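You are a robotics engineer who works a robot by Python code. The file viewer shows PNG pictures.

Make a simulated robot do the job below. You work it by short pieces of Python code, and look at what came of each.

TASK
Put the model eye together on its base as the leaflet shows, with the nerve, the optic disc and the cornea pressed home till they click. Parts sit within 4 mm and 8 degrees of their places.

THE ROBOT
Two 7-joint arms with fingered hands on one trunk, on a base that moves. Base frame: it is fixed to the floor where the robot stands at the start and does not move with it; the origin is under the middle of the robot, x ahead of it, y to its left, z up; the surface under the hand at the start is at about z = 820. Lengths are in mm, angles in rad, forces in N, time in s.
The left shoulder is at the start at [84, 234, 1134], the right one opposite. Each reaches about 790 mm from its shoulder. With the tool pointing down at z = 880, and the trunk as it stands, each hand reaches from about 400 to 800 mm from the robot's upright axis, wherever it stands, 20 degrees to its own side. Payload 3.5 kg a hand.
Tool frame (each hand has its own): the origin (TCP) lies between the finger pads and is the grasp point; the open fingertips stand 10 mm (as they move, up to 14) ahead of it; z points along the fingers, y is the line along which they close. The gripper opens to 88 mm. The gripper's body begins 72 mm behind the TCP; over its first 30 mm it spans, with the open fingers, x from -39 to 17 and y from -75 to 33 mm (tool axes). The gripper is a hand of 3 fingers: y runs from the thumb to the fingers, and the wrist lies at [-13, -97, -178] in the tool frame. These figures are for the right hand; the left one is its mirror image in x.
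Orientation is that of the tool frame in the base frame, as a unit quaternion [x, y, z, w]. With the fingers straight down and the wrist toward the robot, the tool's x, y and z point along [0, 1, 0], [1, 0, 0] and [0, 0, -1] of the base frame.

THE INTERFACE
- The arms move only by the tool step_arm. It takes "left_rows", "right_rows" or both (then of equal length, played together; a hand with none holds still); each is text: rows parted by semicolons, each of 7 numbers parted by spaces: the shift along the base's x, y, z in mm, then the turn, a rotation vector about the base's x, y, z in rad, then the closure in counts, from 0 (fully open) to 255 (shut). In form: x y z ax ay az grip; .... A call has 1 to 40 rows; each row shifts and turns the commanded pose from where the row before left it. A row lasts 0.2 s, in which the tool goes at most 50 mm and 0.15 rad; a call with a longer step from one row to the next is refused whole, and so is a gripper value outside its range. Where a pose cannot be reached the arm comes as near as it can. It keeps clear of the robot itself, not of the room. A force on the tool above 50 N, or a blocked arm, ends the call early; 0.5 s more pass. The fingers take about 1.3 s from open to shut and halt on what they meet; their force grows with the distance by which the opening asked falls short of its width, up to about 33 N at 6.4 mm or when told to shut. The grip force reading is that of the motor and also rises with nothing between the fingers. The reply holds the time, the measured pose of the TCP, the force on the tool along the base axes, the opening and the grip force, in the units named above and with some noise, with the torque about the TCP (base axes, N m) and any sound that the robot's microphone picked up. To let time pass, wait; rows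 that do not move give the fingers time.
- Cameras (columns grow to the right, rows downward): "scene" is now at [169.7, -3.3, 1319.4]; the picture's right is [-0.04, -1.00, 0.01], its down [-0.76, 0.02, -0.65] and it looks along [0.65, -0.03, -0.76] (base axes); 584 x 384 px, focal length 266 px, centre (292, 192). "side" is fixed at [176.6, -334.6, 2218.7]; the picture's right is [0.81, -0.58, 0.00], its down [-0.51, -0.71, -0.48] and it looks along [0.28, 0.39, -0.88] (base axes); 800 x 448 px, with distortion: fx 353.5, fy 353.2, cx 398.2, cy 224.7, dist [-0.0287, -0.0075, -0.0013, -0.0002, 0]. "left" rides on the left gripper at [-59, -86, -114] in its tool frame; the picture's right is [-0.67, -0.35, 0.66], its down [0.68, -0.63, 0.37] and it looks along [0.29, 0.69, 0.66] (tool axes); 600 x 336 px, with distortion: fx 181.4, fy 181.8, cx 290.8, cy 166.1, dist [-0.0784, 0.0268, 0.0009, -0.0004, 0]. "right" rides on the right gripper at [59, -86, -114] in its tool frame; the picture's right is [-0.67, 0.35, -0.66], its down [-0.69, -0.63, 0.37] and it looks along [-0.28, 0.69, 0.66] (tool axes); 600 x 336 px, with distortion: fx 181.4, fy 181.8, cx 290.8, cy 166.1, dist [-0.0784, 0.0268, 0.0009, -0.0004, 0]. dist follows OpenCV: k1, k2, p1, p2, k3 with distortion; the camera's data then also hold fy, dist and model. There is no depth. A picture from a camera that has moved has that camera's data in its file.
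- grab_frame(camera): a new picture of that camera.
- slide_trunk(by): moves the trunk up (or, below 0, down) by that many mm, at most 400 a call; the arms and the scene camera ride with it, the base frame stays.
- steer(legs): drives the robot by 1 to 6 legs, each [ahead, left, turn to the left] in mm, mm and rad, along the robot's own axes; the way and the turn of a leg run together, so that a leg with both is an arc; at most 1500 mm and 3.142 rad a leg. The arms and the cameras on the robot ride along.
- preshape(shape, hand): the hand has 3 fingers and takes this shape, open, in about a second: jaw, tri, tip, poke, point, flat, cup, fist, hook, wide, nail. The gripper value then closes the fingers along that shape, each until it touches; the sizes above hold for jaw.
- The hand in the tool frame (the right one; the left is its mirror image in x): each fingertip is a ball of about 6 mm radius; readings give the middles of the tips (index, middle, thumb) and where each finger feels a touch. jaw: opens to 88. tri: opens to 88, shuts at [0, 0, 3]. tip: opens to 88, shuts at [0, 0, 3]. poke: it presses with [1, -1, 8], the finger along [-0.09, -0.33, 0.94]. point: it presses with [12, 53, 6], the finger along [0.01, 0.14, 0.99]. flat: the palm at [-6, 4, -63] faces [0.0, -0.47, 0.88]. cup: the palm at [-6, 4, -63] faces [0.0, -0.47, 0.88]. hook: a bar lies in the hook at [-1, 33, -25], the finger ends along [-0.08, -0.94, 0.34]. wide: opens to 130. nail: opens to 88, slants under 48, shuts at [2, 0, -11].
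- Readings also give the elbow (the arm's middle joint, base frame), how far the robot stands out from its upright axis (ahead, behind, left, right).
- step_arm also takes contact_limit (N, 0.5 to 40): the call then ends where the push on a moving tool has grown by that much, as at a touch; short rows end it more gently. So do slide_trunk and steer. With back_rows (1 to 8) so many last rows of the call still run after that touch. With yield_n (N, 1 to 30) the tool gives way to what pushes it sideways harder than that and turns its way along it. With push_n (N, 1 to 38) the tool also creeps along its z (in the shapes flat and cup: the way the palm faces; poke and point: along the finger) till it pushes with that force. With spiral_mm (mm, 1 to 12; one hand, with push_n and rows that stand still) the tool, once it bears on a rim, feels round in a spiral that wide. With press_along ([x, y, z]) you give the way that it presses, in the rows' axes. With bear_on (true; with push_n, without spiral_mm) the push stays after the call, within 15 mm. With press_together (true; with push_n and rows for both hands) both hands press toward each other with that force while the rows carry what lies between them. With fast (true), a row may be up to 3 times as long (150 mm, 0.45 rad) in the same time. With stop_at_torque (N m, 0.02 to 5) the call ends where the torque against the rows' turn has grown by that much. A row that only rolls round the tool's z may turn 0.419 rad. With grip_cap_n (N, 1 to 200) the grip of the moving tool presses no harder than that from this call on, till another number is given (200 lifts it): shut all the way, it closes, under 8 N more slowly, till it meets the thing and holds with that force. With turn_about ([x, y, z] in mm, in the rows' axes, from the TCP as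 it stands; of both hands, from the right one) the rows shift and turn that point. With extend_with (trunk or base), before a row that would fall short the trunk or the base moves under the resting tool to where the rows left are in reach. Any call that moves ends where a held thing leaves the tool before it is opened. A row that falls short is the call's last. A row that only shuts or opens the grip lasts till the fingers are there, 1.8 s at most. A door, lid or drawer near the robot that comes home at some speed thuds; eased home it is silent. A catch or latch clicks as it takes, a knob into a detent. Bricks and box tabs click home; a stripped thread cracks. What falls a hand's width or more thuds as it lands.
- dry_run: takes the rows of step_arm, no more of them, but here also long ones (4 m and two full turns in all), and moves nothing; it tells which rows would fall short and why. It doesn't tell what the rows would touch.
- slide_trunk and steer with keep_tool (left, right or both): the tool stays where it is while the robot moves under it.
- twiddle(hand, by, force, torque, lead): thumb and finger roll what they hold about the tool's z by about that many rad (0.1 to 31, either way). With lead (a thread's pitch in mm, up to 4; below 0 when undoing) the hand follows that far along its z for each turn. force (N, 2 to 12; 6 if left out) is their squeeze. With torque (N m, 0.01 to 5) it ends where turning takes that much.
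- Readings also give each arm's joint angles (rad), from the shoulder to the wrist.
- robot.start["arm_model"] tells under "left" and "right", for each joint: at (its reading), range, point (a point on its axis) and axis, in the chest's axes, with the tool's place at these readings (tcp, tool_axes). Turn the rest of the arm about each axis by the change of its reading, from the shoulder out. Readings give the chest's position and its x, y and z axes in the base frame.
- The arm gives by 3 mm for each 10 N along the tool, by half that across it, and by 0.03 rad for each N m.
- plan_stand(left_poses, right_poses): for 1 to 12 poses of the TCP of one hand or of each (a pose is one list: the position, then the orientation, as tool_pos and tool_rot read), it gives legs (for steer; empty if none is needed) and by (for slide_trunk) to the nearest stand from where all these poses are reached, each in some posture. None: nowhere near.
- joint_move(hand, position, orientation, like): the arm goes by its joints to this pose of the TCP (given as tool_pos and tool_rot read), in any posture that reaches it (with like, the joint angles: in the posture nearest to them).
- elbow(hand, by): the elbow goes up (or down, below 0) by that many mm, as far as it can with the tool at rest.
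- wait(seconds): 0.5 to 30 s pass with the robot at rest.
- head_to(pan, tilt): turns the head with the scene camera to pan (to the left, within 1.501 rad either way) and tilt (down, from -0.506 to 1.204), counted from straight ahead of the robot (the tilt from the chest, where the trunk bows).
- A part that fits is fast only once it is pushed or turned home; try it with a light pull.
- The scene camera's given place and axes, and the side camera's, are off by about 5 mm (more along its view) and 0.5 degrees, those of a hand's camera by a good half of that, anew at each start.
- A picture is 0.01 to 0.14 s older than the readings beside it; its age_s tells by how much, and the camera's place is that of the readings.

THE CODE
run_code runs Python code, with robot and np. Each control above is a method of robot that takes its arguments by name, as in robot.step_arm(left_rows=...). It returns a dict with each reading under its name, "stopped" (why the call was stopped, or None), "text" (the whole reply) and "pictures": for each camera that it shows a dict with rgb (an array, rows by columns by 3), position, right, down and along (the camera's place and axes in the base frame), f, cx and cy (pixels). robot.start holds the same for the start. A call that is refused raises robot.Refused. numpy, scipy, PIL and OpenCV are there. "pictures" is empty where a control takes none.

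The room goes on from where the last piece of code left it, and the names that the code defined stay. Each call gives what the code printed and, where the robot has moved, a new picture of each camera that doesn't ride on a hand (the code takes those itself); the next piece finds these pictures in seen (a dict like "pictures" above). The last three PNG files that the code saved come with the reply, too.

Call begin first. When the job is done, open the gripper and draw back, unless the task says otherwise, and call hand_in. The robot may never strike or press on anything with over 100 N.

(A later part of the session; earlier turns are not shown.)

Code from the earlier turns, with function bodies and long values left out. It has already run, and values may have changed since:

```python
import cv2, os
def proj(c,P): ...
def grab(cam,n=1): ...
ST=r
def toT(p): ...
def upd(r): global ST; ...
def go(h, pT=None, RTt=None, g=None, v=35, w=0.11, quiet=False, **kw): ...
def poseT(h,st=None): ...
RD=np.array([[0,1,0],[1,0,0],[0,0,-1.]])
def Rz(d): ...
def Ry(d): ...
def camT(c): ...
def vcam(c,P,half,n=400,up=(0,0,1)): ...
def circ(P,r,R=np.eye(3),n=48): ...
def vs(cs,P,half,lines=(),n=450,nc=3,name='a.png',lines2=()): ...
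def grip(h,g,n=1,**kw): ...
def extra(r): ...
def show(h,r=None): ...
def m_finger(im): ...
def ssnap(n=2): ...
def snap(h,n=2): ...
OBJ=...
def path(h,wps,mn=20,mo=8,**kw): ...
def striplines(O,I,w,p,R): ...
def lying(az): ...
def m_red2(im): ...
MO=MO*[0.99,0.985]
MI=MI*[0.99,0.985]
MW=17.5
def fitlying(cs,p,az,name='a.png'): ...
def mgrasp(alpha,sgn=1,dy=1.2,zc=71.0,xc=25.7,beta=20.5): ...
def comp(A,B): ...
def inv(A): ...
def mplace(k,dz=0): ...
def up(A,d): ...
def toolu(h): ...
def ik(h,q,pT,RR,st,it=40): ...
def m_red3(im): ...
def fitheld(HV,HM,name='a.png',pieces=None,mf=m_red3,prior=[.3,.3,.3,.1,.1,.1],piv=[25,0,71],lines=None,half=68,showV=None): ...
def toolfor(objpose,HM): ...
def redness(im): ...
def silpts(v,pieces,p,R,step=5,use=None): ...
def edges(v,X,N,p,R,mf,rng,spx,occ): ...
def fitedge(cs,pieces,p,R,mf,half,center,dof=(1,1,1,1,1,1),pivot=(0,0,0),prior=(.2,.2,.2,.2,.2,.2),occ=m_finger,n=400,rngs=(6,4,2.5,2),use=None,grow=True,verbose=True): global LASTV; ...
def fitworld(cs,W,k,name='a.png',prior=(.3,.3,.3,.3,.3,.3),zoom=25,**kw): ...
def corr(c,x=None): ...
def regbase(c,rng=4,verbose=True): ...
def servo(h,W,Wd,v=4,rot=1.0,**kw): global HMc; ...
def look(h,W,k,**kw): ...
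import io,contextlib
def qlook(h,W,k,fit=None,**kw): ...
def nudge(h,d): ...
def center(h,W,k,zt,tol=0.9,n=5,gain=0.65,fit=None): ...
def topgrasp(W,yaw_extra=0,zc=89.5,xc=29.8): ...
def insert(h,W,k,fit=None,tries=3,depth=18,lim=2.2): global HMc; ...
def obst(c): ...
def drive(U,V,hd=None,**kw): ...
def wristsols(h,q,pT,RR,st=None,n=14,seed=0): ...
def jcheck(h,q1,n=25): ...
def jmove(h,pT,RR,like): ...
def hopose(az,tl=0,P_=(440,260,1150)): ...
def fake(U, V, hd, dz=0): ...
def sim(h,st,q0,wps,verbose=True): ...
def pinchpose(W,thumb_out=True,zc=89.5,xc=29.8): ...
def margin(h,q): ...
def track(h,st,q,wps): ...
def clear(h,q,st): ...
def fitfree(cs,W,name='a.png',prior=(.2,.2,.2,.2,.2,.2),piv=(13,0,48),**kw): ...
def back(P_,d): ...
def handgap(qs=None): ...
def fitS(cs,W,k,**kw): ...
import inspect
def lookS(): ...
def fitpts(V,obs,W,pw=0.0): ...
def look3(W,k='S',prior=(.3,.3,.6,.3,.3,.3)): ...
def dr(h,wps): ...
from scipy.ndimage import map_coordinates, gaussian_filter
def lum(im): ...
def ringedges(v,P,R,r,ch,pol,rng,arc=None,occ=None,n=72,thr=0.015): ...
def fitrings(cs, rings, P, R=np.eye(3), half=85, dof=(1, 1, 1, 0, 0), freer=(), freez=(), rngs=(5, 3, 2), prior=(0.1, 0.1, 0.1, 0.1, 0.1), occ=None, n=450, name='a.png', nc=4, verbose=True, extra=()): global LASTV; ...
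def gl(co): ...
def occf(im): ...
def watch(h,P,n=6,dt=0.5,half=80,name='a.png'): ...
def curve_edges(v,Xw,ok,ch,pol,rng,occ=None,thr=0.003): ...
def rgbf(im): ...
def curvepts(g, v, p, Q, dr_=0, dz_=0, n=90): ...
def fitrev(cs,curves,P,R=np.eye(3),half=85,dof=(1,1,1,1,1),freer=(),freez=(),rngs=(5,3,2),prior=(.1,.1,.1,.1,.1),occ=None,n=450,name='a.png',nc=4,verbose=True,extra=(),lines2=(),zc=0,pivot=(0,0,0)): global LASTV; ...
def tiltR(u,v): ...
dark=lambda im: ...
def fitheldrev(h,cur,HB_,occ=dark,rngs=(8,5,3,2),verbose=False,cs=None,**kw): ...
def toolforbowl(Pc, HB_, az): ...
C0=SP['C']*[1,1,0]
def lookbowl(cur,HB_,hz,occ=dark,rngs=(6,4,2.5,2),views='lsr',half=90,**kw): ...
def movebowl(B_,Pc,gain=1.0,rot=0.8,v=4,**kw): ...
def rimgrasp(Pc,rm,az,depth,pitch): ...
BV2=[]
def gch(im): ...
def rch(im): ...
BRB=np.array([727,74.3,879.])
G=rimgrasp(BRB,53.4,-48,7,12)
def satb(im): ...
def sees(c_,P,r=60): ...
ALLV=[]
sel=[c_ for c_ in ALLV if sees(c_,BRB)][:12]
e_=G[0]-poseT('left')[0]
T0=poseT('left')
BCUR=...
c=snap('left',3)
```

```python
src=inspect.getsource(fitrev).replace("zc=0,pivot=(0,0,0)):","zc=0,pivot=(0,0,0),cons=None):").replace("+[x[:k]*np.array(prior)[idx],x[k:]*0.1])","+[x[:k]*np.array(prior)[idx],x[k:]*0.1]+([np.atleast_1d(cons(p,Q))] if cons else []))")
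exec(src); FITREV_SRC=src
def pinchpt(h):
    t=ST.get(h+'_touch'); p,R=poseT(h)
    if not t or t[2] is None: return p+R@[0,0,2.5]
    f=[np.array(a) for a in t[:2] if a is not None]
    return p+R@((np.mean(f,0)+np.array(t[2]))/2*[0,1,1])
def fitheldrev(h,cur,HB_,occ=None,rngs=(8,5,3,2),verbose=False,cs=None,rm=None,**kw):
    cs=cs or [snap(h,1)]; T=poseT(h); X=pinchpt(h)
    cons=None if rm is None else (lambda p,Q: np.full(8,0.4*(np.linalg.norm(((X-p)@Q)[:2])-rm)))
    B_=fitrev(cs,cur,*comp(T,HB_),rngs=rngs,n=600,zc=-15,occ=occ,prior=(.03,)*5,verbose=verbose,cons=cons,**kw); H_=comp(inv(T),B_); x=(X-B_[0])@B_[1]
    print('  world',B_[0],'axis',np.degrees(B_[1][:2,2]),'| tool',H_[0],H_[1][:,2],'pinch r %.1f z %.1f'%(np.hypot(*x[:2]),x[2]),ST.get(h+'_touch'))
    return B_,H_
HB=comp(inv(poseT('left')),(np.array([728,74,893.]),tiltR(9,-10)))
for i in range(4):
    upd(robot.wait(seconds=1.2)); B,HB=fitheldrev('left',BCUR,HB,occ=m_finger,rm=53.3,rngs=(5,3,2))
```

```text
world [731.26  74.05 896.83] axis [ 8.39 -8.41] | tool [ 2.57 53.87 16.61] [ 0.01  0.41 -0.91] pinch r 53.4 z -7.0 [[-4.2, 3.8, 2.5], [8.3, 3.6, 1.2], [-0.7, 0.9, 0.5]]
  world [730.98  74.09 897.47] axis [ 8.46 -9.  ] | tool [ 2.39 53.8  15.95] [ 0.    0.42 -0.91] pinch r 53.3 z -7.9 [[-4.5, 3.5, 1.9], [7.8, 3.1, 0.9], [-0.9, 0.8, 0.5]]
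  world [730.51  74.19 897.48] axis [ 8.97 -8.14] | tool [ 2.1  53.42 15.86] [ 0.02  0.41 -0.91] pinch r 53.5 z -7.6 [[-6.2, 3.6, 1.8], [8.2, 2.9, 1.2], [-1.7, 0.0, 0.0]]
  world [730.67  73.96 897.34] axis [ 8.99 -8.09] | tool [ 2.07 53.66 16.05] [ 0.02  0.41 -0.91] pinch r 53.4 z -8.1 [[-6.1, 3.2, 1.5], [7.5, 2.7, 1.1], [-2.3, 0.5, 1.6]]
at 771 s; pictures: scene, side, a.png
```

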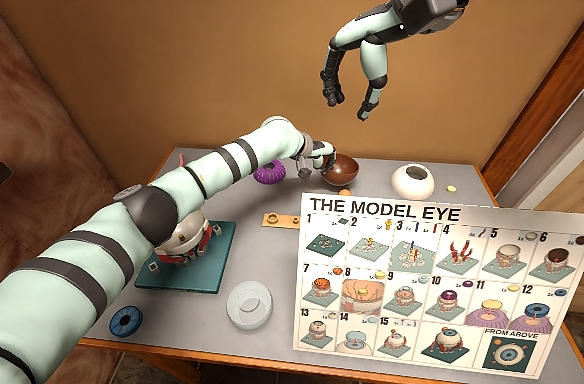

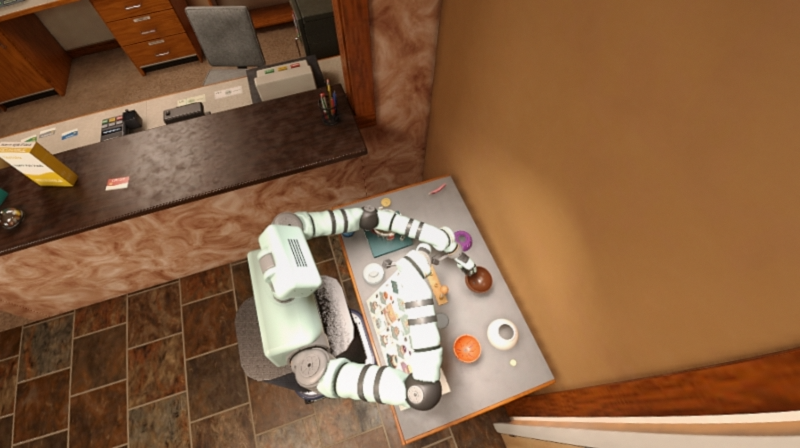

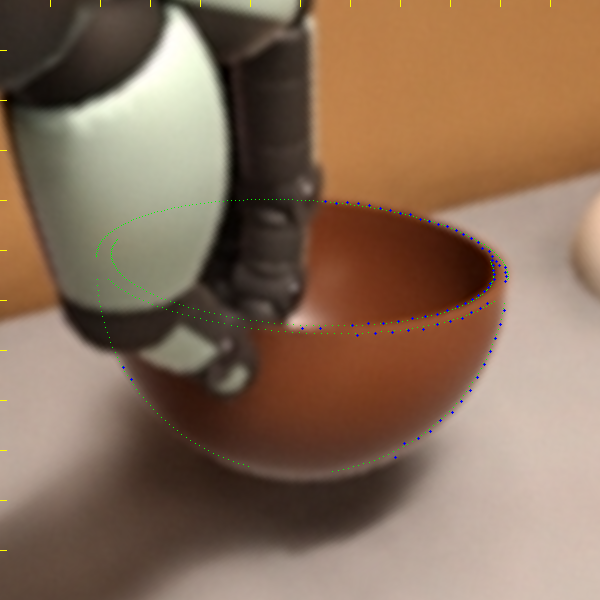

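```python
p,R=poseT('left')
path('left',[(p+[-5,8,85],R)],mn=40,mo=20,v=15)
r=upd(robot.slide_trunk(by=80)); show('left')
del OBJ['brown']; SKIP=set()
wp=[toolforbowl([720,260,1070],HB,-10),toolforbowl([700,430,1070],HB,30)]
dr('left',wp); path('left',wp,mn=40,mo=25,v=18,w=0.05)
B,HB=fitheldrev('left',BCUR,HB,occ=m_finger,rm=53.3,rngs=(5,3,2)); print(handgap())
```

```text
left T [687.63 121.28 985.1 ] F [-0.44  0.08 -0.9 ] open 2.9 gf 33.0 elb [ 386.  411. 1112.]  ['left_touch: [[-6.7, 3.5, 1.3], [9.3, 3.1, 0.9], [-1.7, 0.1, 0.4]]']
left T [ 687.21  119.91 1063.7 ] F [-0.88  0.16 -0.4 ] open 2.5 gf 32.7 elb [ 358.  375. 1177.]  ['left_touch: [[-6.3, 3.4, 1.9], [7.6, 2.4, 1.1], [-1.6, -0.1, 1.8]]']
every row is in reach
left T [ 651.85  401.9  1062.4 ] F [-0.67 -0.2  -1.  ] open 1.5 gf 33.2 elb [ 278.  474. 1068.]  ['left_touch: [[-6.2, 2.1, 2.1], [9.9, 3.6, 1.1], [-2.6, -0.7, 2.1]]']
  world [ 699.94  427.82 1070.59] axis [-1.36  0.65] | tool [ 0.39 53.06 15.4 ] [ 0.03  0.4  -0.91] pinch r 53.0 z -8.6 [[-6.2, 2.1, 2.1], [9.9, 3.6, 1.1], [-2.6, -0.7, 2.1]]
(np.float64(170.0483105867314), 'wrist', 'finger')
at 781 s; pictures: scene, side, a.png
```

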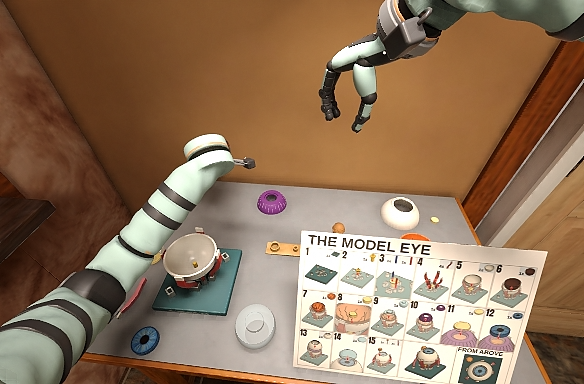

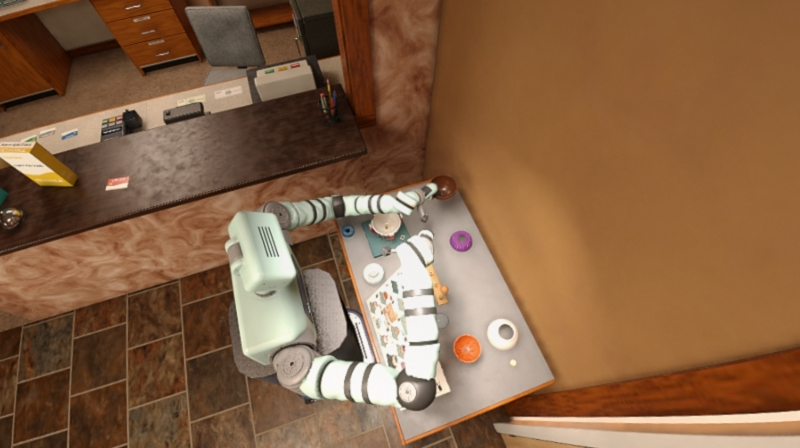

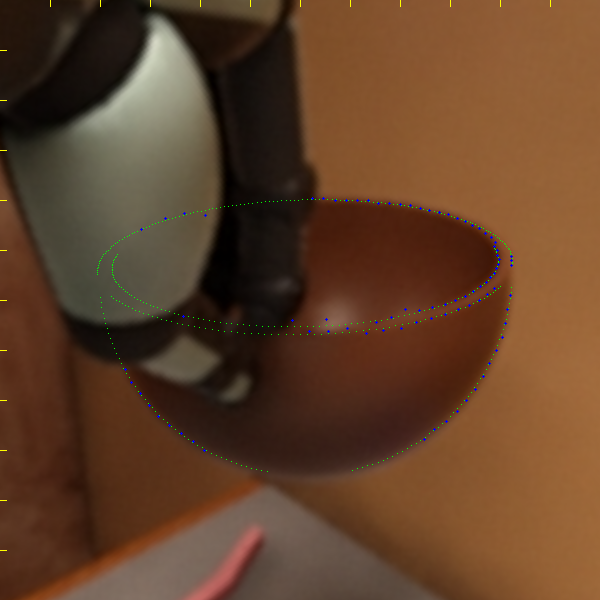

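```python
drive(-105,90)
B,HB=fitheldrev('left',BCUR,HB,occ=m_finger,rm=53.3,rngs=(5,3,2))
wp=[toolforbowl(C0+[0,0,1050],HB,45),toolforbowl(C0+[0,0,1005],HB,45)]
dr('left',wp+[toolforbowl(C0+[0,0,950],HB,45)])
SKIP={'eye','nerve'}
path('left',wp,v=15,w=0.05)
R_=Rz(65)@RD; w_=[(np.array([430,250,1190.]),R_)]
if dr('right',w_): path('right',w_,mn=50)
print(handgap())
upd(robot.wait(seconds=0.5))
NL=[circ(C0+[0,0,899],4),circ(C0+[0,0,939.4],60.7),circ(C0+[0,0,939.4],55.5)]
B,HB=lookbowl(BCUR,HB,-59,occ=m_finger,rm=53.3)
```

```text
robot [-101.43   97.42    0.41]  ['left_touch: [[-4.9, 2.0, 1.5], [9.8, 3.2, 1.6], [-0.7, 0.1, 1.2]]']
  world [ 571.85  385.08 1071.27] axis [-1.89  0.23] | tool [ 0.58 53.51 15.13] [ 0.03  0.4  -0.92] pinch r 53.3 z -8.0 [[-4.9, 2.0, 1.5], [9.8, 3.2, 1.6], [-0.7, 0.1, 1.2]]
every row is in reach
left T [417.02 377.71 997.1 ] F [-0.06 -0.85 -0.6 ] open 1.8 gf 32.6 elb [ 77. 407. 996.]  ['left_touch: [[-4.9, 3.1, 0.8], [9.8, 2.9, 2.2], [-0.9, 0.3, 1.9]]']
every row is in reach
right T [ 429.83  249.2  1190.9 ] F [0.62 0.39 0.6 ] open 32.6 gf 0.1 elb [ 239.  -74. 1312.]  ['left_touch: [[-5.6, 1.2, 1.3], [11.3, 2.9, 1.7], [-1.3, -2.1, 2.1]]']
(np.float64(84.35927222811443), 'wrist', 'finger')
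  centre [   1.55   -4.78 1002.38] axis [-1.13  0.78] hole [  2.72  -5.58 943.39] | tool [-5.18 51.04 16.27] TCP [415.56 379.16 997.3 ] F [ 0.12 -0.07 -0.2 ]
at 790 s; pictures: scene, side, a.png
```

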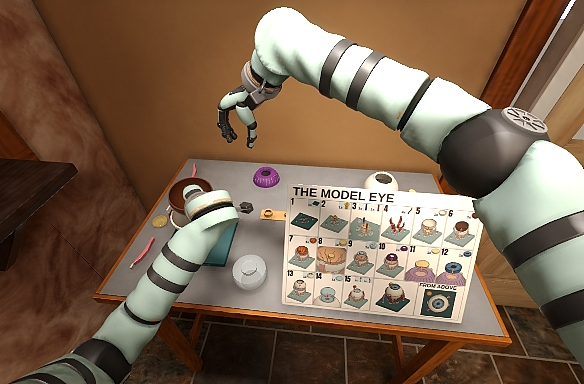

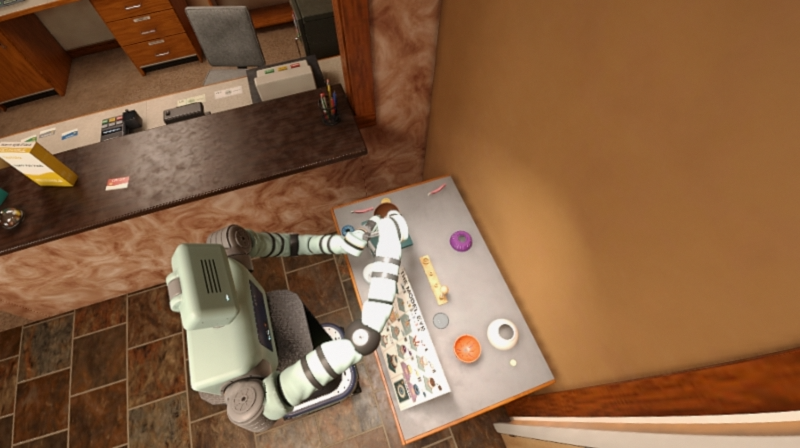

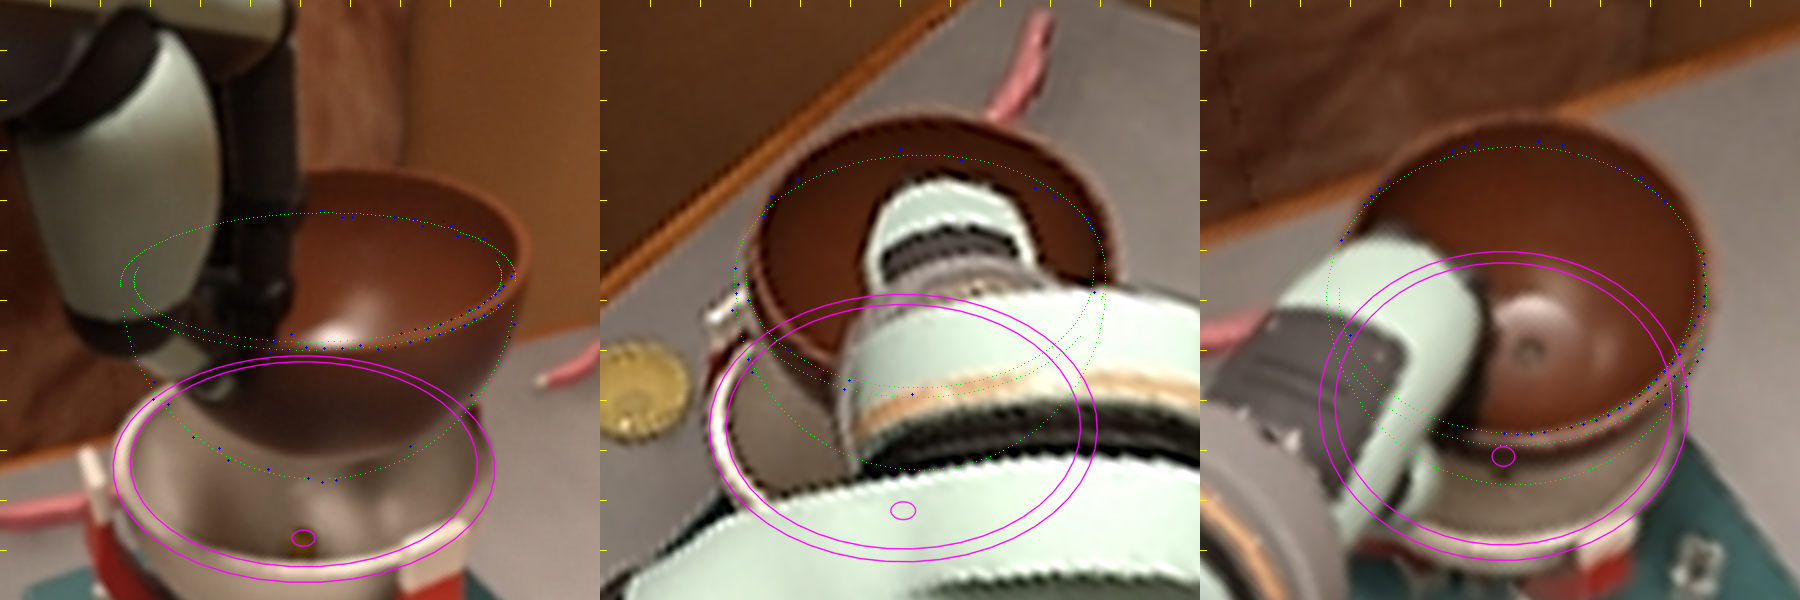

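```python
def coarse(cs,cur,B_,X,occ=None,pit=range(-16,17,2),yaw=range(-14,15,2),half=100):
    V=[vcam(corr(c),B_[0]-[0,0,15],half,300) for c in cs]; GM=[]
    for v in V:
        a=gaussian_filter(rgbf(v['rgb']),(2,2,0)); g=np.sqrt((np.gradient(a,axis=0)**2+np.gradient(a,axis=1)**2).sum(2)); g=np.sqrt(np.minimum(g,0.03))
        if occ is not None: g=np.where(cv2.dilate((np.asarray(occ(v['rgb']))>0.5).astype(np.uint8),np.ones((5,5)))>0,0.06,g)
        GM.append(g)
    d=B_[0]-X; az=np.degrees(np.arctan2(d[1],d[0])); best=[]
    for a in pit:
        for b in yaw:
            dR=Rz(az+b)@Ry(a)@Rz(-az); p=X+dR@d; Q=dR@B_[1]; sc_=0
            for v,g in zip(V,GM):
                for cu in cur:
                    Y,ok=curvepts(cu,v,p,Q,n=48); u=proj(v,Y[ok]@Q.T+p); sc_+=(map_coordinates(g,[u[:,1],u[:,0]],order=1,mode='nearest')-0.06).sum()
            best.append((sc_,a,b,p,Q))
    best.sort(key=lambda t:-t[0]); return best[0][3],best[0][4]
def lookbowl(cur,HB_,hz,occ=dark,rngs=(4,2.5,2),views='lsr',half=90,h='left',search=True,**kw):
    with contextlib.redirect_stdout(io.StringIO()):
        cs=[]
        if 'l' in views: cs.append(snap('left',1))
        if 's' in views: cs.append(ssnap(1))
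        if 'r' in views: cs.append(snap('right',1) if h=='right' else regbase(snap('right',1),rng=4))
        if search: HB_=comp(inv(poseT(h)),coarse(cs,cur,comp(poseT(h),HB_),pinchpt(h),occ))
        B_,H_=fitheldrev(h,cur,HB_,cs=cs,occ=occ,rngs=rngs,lines2=NL,half=half,**kw)
    hole=B_[0]+B_[1][:,2]*hz; x=(pinchpt(h)-B_[0])@B_[1]
    print('  centre',B_[0]-C0,'axis',np.degrees(B_[1][:2,2]),'hole',hole-C0,'| tool',H_[0],'pinch z %.1f'%x[2],'TCP',poseT(h)[0],'F',toT(ST[h+'_contact_force']))
    return B_,H_
HB0=(np.array([0.58,53.5,15.1]),HB[1])
HB=HB0
for i in range(3):
    upd(robot.wait(seconds=0.7)); B,HB=lookbowl(BCUR,HB,-59,occ=m_finger,rm=53.3); print(ST['left_touch'])
```

```text
centre [   3.39   -8.88 1010.84] axis [-4.43 -6.11] hole [  7.95  -2.59 952.35] | tool [-9.07 53.02  7.79] pinch z -9.1 TCP [415.58 379.06 997.3 ] F [-0.29  0.64 -1.1 ]
[[-5.1, 0.4, 1.3], [9.1, 3.2, 2.4], [0.0, -1.7, 2.8]]
  centre [   2.47   -8.5  1011.37] axis [-4.5  -5.94] hole [  7.1   -2.38 952.87] | tool [-8.13 52.86  7.18] pinch z -10.0 TCP [415.58 379.06 997.3 ] F [-0.26 -0.18 -0.9 ]
[[-5.5, -0.4, 1.5], [9.1, 3.0, 2.4], [-1.0, -2.8, 2.9]]
  centre [   2.77   -7.88 1011.04] axis [-4.73 -5.79] hole [  7.64  -1.92 952.55] | tool [-7.91 53.33  7.74] pinch z -8.7 TCP [415.58 379.06 997.3 ] F [ 0.6   0.07 -0.4 ]
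[[-5.0, 1.1, 0.2], [8.8, 3.0, 2.6], [-0.6, -1.5, 2.3]]
at 792 s; pictures: scene, side, a.png
```

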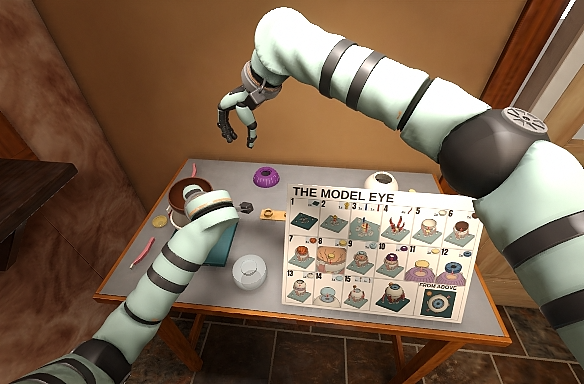

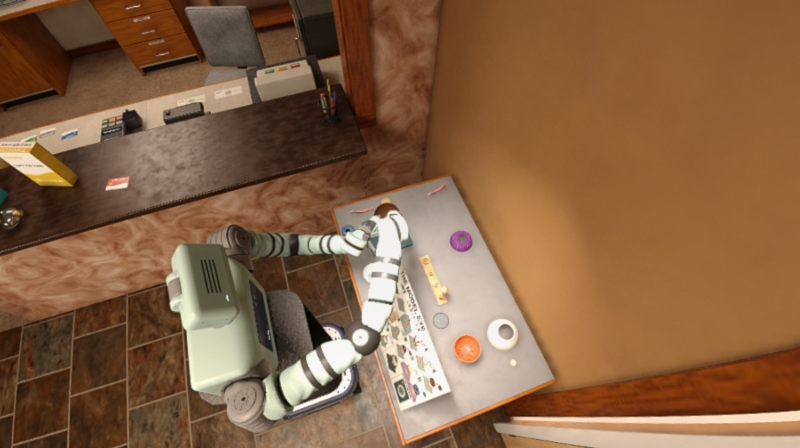

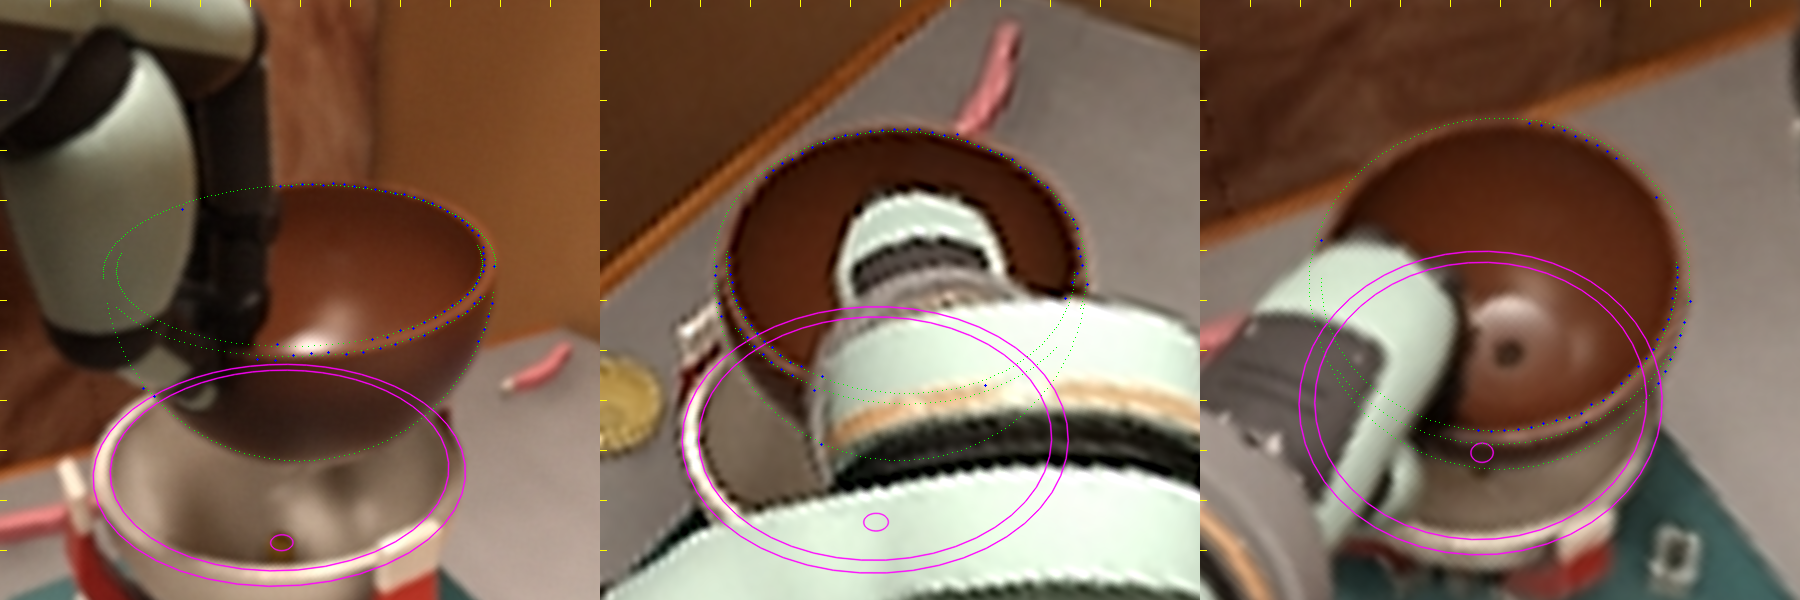

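```python
occb=lambda im:(np.asarray(im,float)[...,1]>np.asarray(im,float)[...,0]-3)&(lum(im)>0.2)
for z,v_ in [(1002,5),(985,6),(972,4)]:
    movebowl(B,C0+[0,0,z],v=v_,rot=0.9); upd(robot.wait(seconds=0.5)); B,HB=lookbowl(BCUR,HB,-59,occ=None,rm=53.3)
    if np.linalg.norm((B[0]-C0)[:2])>5: break
```

```text
centre [  7.34 -11.08 986.17] axis [16.17  7.92] hole [ -9.31 -19.24 930.16] | tool [-20.34  45.44  22.84] pinch z -7.3 TCP [413.02 386.02 995.1 ] F [2.75 0.91 2.5 ]
at 794 s; pictures: scene, side, a.png
```

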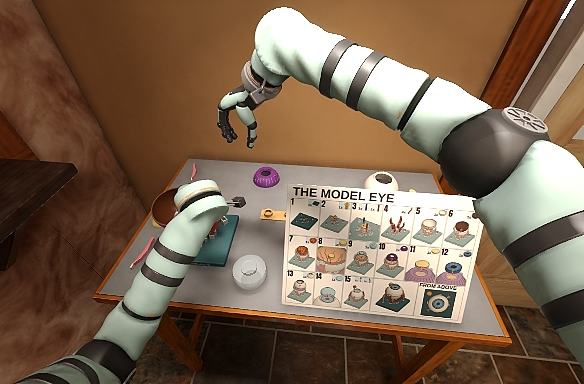

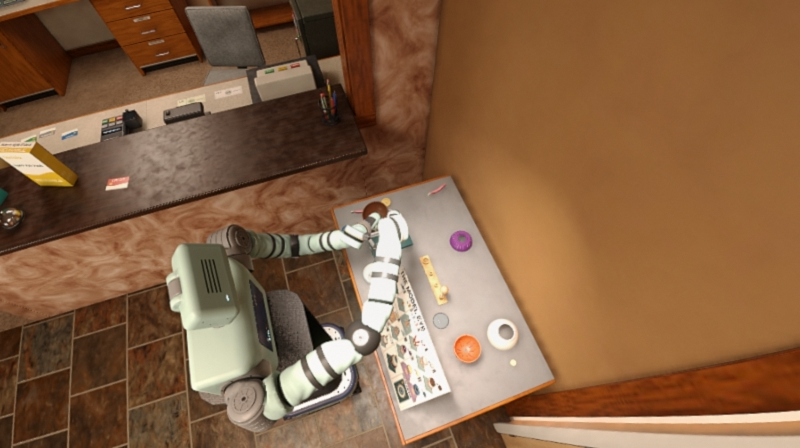

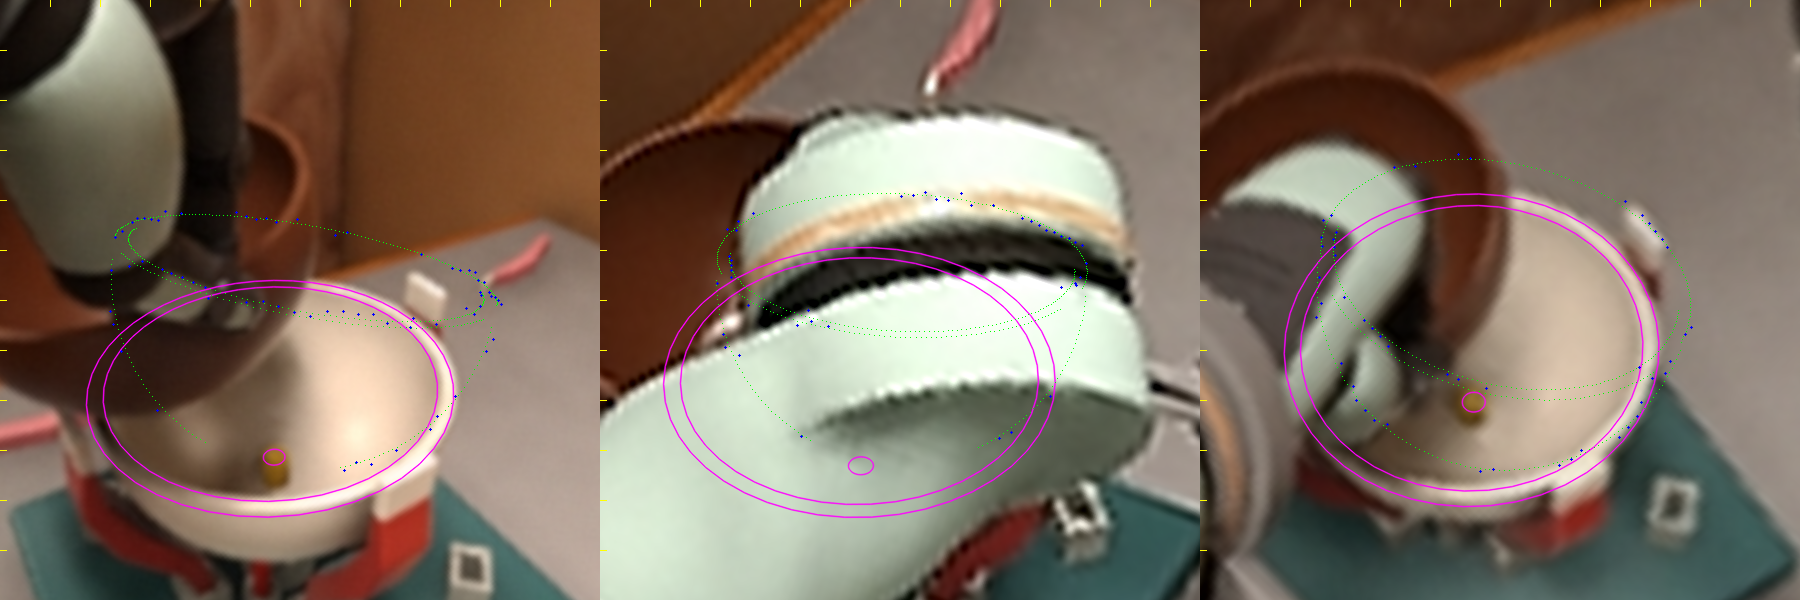

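```python
print(ST['text'][:1200])
upd(robot.wait(seconds=0.5)); print(ST['left_fingertips'],ST.get('left_touch'),ST['left_mean force'],ST['left_opening'],ST['left_finger_force'])
c=snap('left',2); rc=snap('right',2); s=ssnap(2); d=camT(grab('side',3))
V=vs([c,rc,s,d],C0+[-20,20,975],110,n=700,nc=2)
```

```text
time: 793.7
left_tool_pos: [505.2, 253.7, 995.1]
left_tool_rot: [0.512, 0.846, 0.132, 0.068]
left_contact_force: [2.9, 0.1, 2.5]
left_mean force: [2.5, 1.16, 1.84]
left_torque: [0.11, -0.08, -0.16]
left_opening: 1.8
left_finger_force: 32.8
left_shape: jaw
left_fingertips: [[-4.4, 3.7, 1.8], [8.2, -3.6, -1.7], [-13.9, 4.2, -2.1]]
left_touch: [[-6.2, 2.7, 3.4], [5.3, -5.6, -2.4], [-10.5, 5.1, -0.8]]
left_joint angles: [0.459, 0.293, -0.225, 1.904, 0.298, -2.152, 1.646]
left_elbow: [184.2, 363.0, 996.0]
right_tool_pos: [483.8, 117.5, 1191.2]
right_tool_rot: [0.351, 0.936, -0.001, 0.001]
right_contact_force: [0.3, 0.0, 0.4]
right_mean force: [-0.11, 0.02, 0.38]
right_torque: [0.05, 0.0, 0.02]
right_opening: 32.6
right_finger_force: 0.1
right_shape: jaw
right_fingertips: [[5.1, 23.6, 4.0], [-9.0, 22.2, 3.0], [-0.6, -23.5, 2.4]]
right_joint angles: [1.763, 0.244, -1.086, 0.942, 1.988, -1.342, 0.302]
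right_elbow: [203.8, -142.4, 1311.6]
trunk travel left (down, up): [-325.0, 130.0]
robot x, y, heading: [-69.5, 122.1, -0.279]
stands out: [570.0, 261.0, 373.0, 303.0]
chest position: [-82.5, 123.9, 1249.9]
chest axes: [[0.9596, -0.2771, -0.0494], [0.2773, 0.9608, -0.0012], [0.0477, -0.0126, 
[[-4.4, 3.7, 1.8], [9.4, -4.2, -1.7], [-12.9, 2.2, -2.1]] [[-5.8, 2.0, 3.0], [6.6, -8.1, -2.8], [-10.2, 5.2, -1.3]] [2.64, 0.85, 2.18] 1.5 32.9
at 794 s; pictures: scene, side, a.png
```

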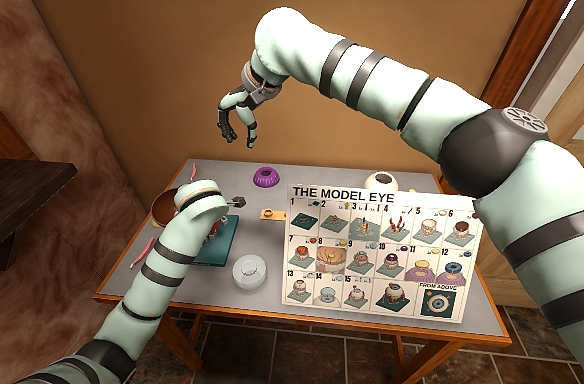

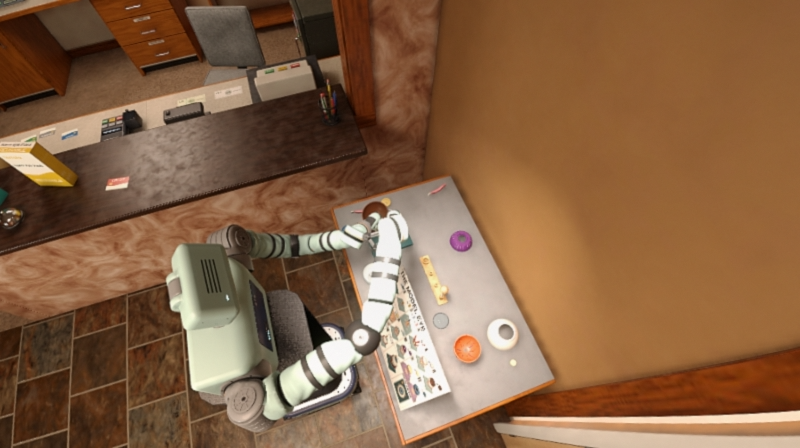

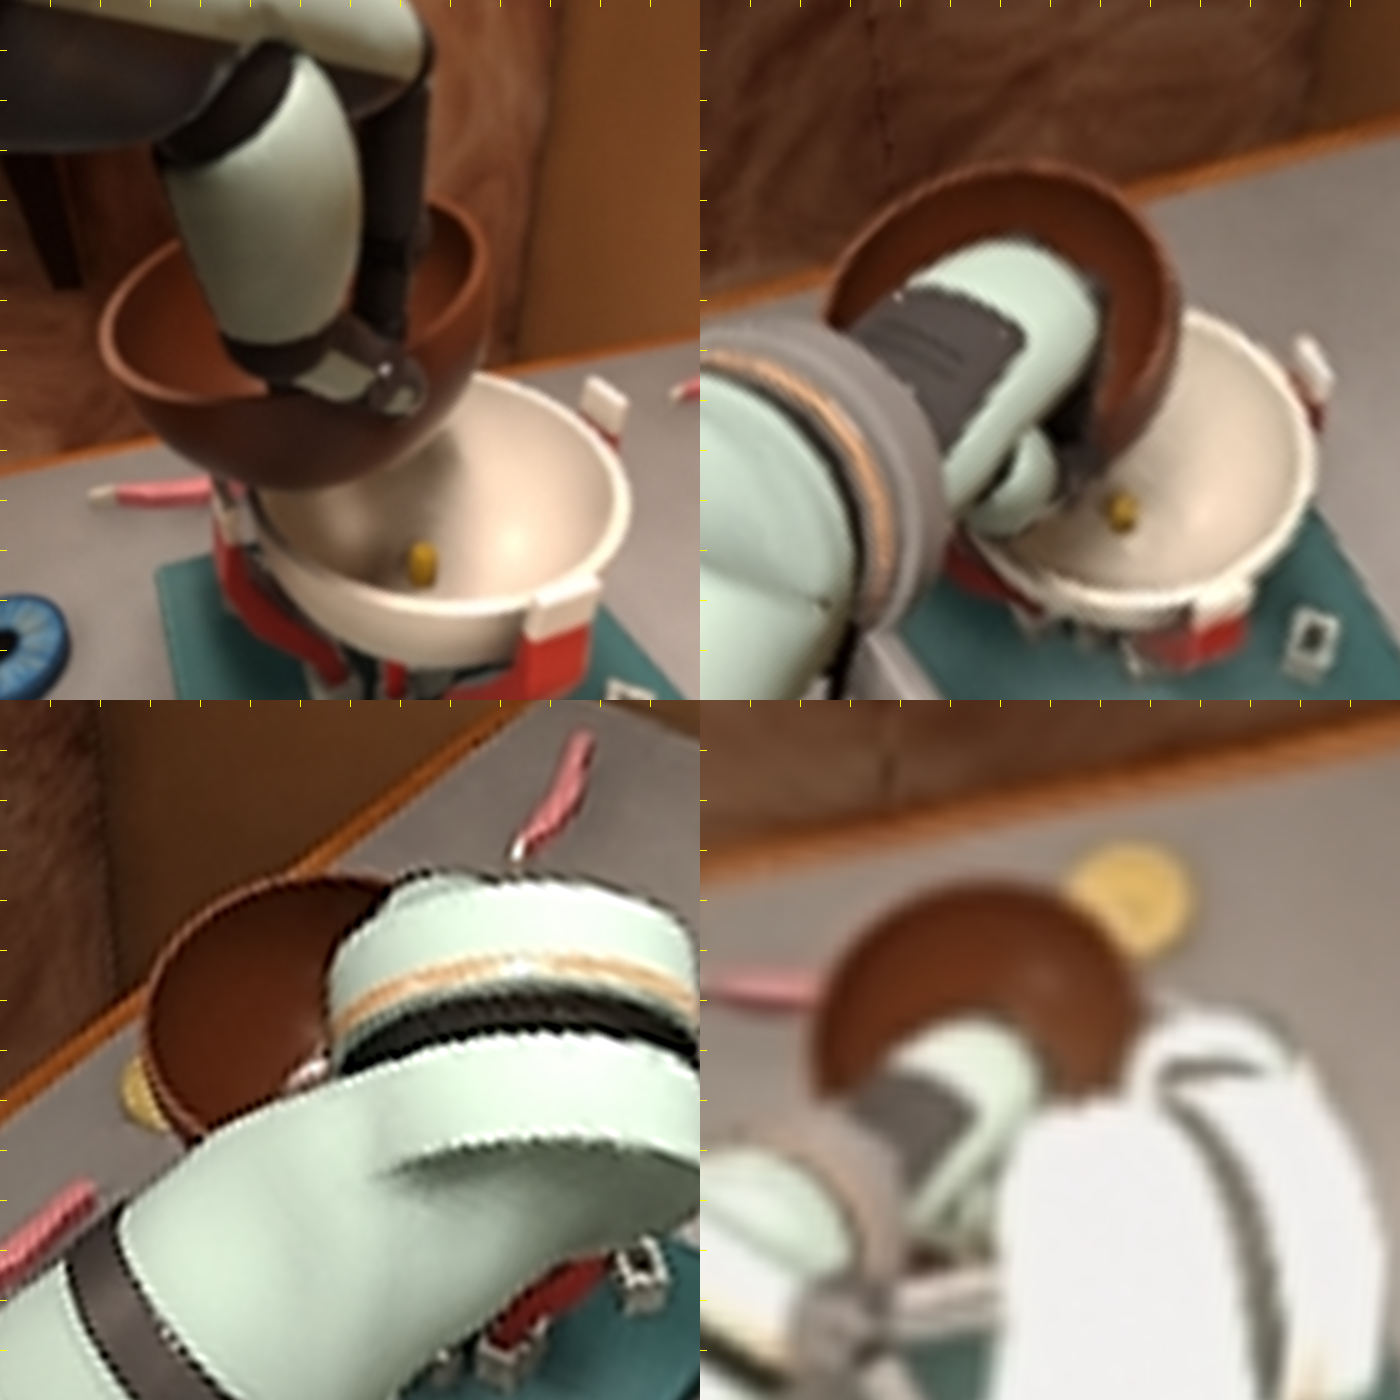

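```python
BC2=[dict(r=55.2,ch=rgbf,pol=0),dict(r=51.4,ch=rch,pol=-1),dict(r=55.2,z=-6,sph=(-50,-6),ch=rgbf,pol=0)]
X=poseT('left')[0]+poseT('left')[1]@[-8,3,0]
Bc=coarse([c,rc,s],BC2,(X+Rz(100)@[53,0,15],tiltR(0,-8)),X,occ=occb,pit=range(-24,25,3),yaw=range(-24,25,3),half=110)
B=fitrev([c,rc,s],BC2,*Bc,rngs=(8,6,4,3,2),n=600,zc=-15,occ=occb,prior=(.03,)*5,lines2=NL+striplines(MO,MI,MW,*mplace('S')),half=100)
print('sphere centre',B[0]-6*B[1][:,2],'pinch',(X-B[0])@B[1],X)
for k in 'SW':
    T=mplace(k); print(k,[np.linalg.norm(T[0]+T[1]@[x,y,113.3]-(B[0]-6*B[1][:,2])).round(1) for x in (27,31) for y in (-8.7,0,8.7)])
```

```text
fit [ 416.9   435.82 1004.11] axis deg [-12.99  -2.15] r [np.float64(55.2), np.float64(51.4), np.float64(55.2)] z [np.float64(0.0), np.float64(0.0), np.float64(-6.0)] med px 0.29 n [168, 116, 86]
sphere centre [418.26 436.05 998.27] pinch [ 10.13 -52.94  -6.69] [420.56 382.24 996.02]
S [np.float64(52.8), np.float64(55.2), np.float64(58.8), np.float64(54.8), np.float64(57.2), np.float64(60.7)]
W [np.float64(76.8), np.float64(72.0), np.float64(68.0), np.float64(79.1), np.float64(74.4), np.float64(70.6)]
at 794 s; pictures: a.png
```

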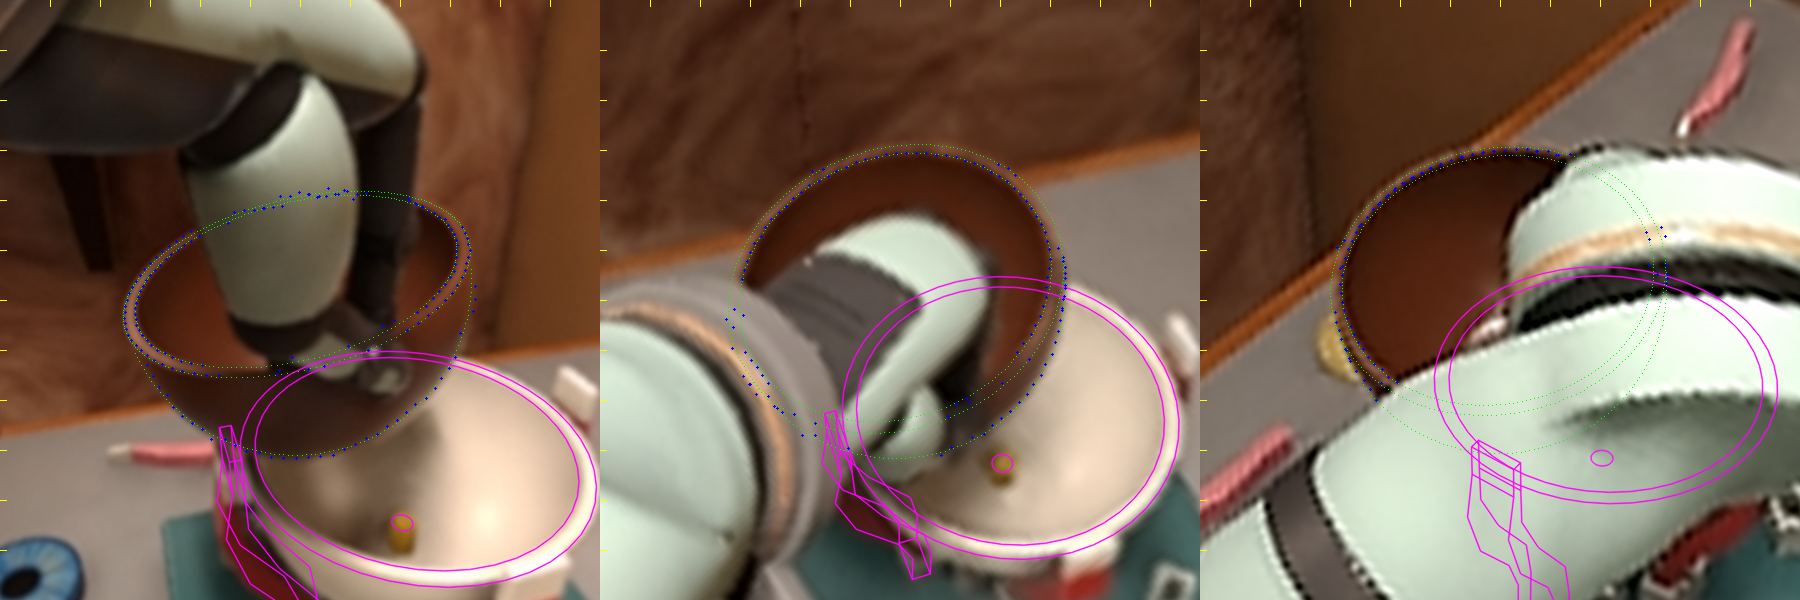

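```python
for cap in (22,15,10):
    grip('left',255,n=3,grip_cap_n=cap); print(cap,ST['left_finger_force'],ST['left_fingertips'],ST.get('left_touch'),ST['left_mean force'],extra(ST))
    t=ST.get('left_touch')
    if t and t[2] is not None and t[2][0]>-4: break
c=snap('left',1); rc=snap('right',1); s=ssnap(1)
V=vs([c,rc,s],C0+[-20,20,975],110,n=600,nc=3)
```

```text
22 22.7 [[-4.1, 4.2, 2.5], [9.2, -0.7, -1.2], [-11.0, 1.6, -1.9]] [[-5.7, 2.6, 1.9], None, [-8.8, 4.2, -0.2]] [2.19, 0.36, 1.87] ['left_mean force: [2.19, 0.36, 1.87]', 'left_touch: [[-5.7, 2.6, 1.9], -, [-8.8, 4.2, -0.2]]', 'right_mean force: [-0.02, 0.06, -0.05]']
15 15.3 [[-4.7, 1.5, 1.0], [5.2, 6.2, 2.7], [4.7, -4.7, 0.5]] [[-3.1, -0.7, 0.4], [6.2, 3.3, 1.5], [3.9, -1.8, 1.9]] [0.48, -0.16, -0.38] ['left_mean force: [0.48, -0.16, -0.38]', 'left_touch: [[-3.1, -0.7, 0.4], [6.2, 3.3, 1.5], [3.9, -1.8, 1.9]]', 'right_mean force: [0.17, -0.2, 0.0]']
at 797 s; pictures: scene, side, a.png
```

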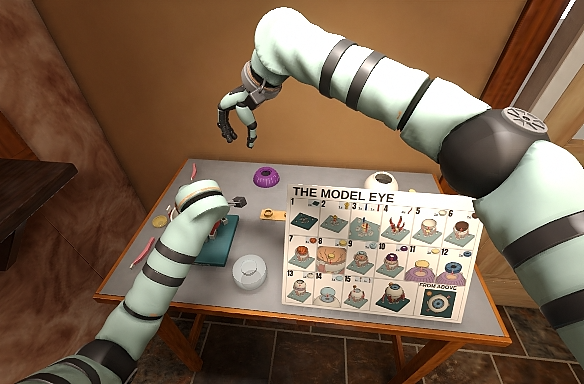

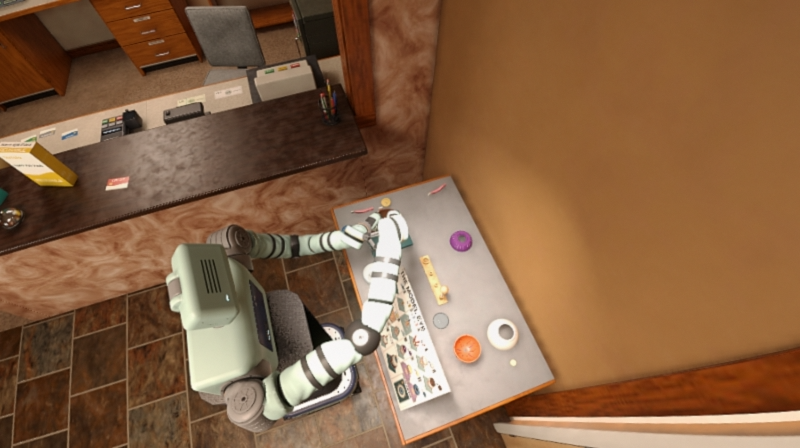

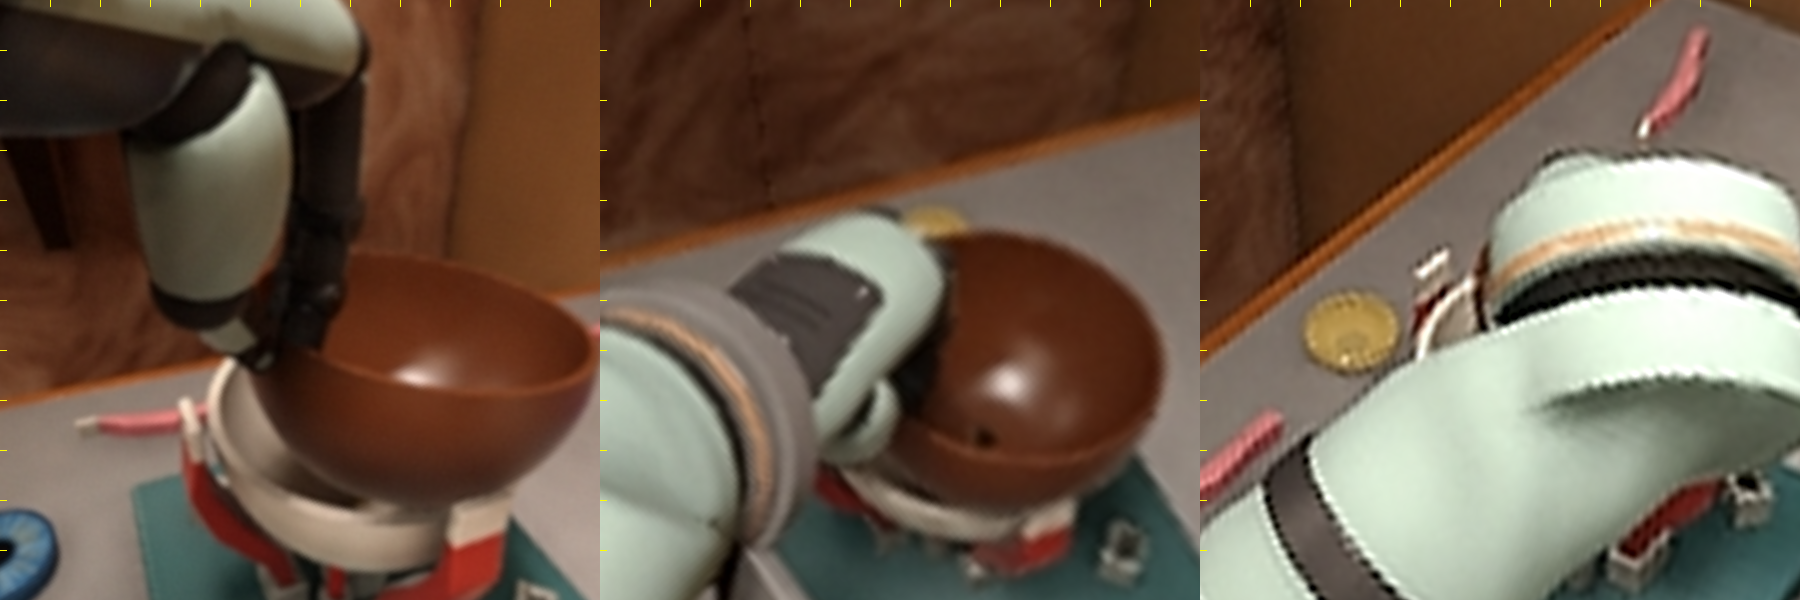

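```python
def lookb(B_,cur=BC2,h='left',rm=53.3,wide=1,hz=-59,n=1,views='lr',occ=occb):
    with contextlib.redirect_stdout(io.StringIO()):
        cs=[snap('left',n)] if 'l' in views else []
        if 'r' in views: cs.append(snap('right',n) if h=='right' else regbase(snap('right',n),rng=3))
        if 's' in views: cs.append(ssnap(n))
        X=pinchpt(h)
        if wide: B_=coarse(cs,cur,B_,X,occ=occ,pit=range(-18*wide,18*wide+1,3),yaw=range(-18*wide,18*wide+1,3))
        B_=fitrev(cs,cur,*B_,rngs=(6,4,3,2),n=600,zc=-15,occ=occ,prior=(.03,)*5,lines2=NL,half=95,cons=None if rm is None else (lambda p,Q: np.full(4,0.3*(np.linalg.norm(((X-p)@Q)[:2])-rm))))
    x=(X-B_[0])@B_[1]
    print('  centre',B_[0]-C0,'axis',np.degrees(B_[1][:2,2]),'hole',B_[0]+B_[1][:,2]*hz-C0,'pinch r %.1f z %.1f'%(np.hypot(*x[:2]),x[2]),'TCP',poseT(h)[0],'F',toT(ST[h+'_contact_force']),ST.get(h+'_touch'))
    return B_
X=pinchpt('left')
B=lookb((X+Rz(25)@[53,0,-5],tiltR(10,4)))
```

```text
centre [  6.11 -16.46 987.06] axis [8.67 5.16] hole [ -2.82 -21.78 928.99] pinch r 51.1 z -4.3 TCP [412.82 385.96 993.  ] F [-0.71  0.63 -0.4 ] [[-3.1, -0.7, 0.4], [6.2, 3.3, 1.5], [3.9, -1.8, 1.9]]
at 797 s; pictures: a.png
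```

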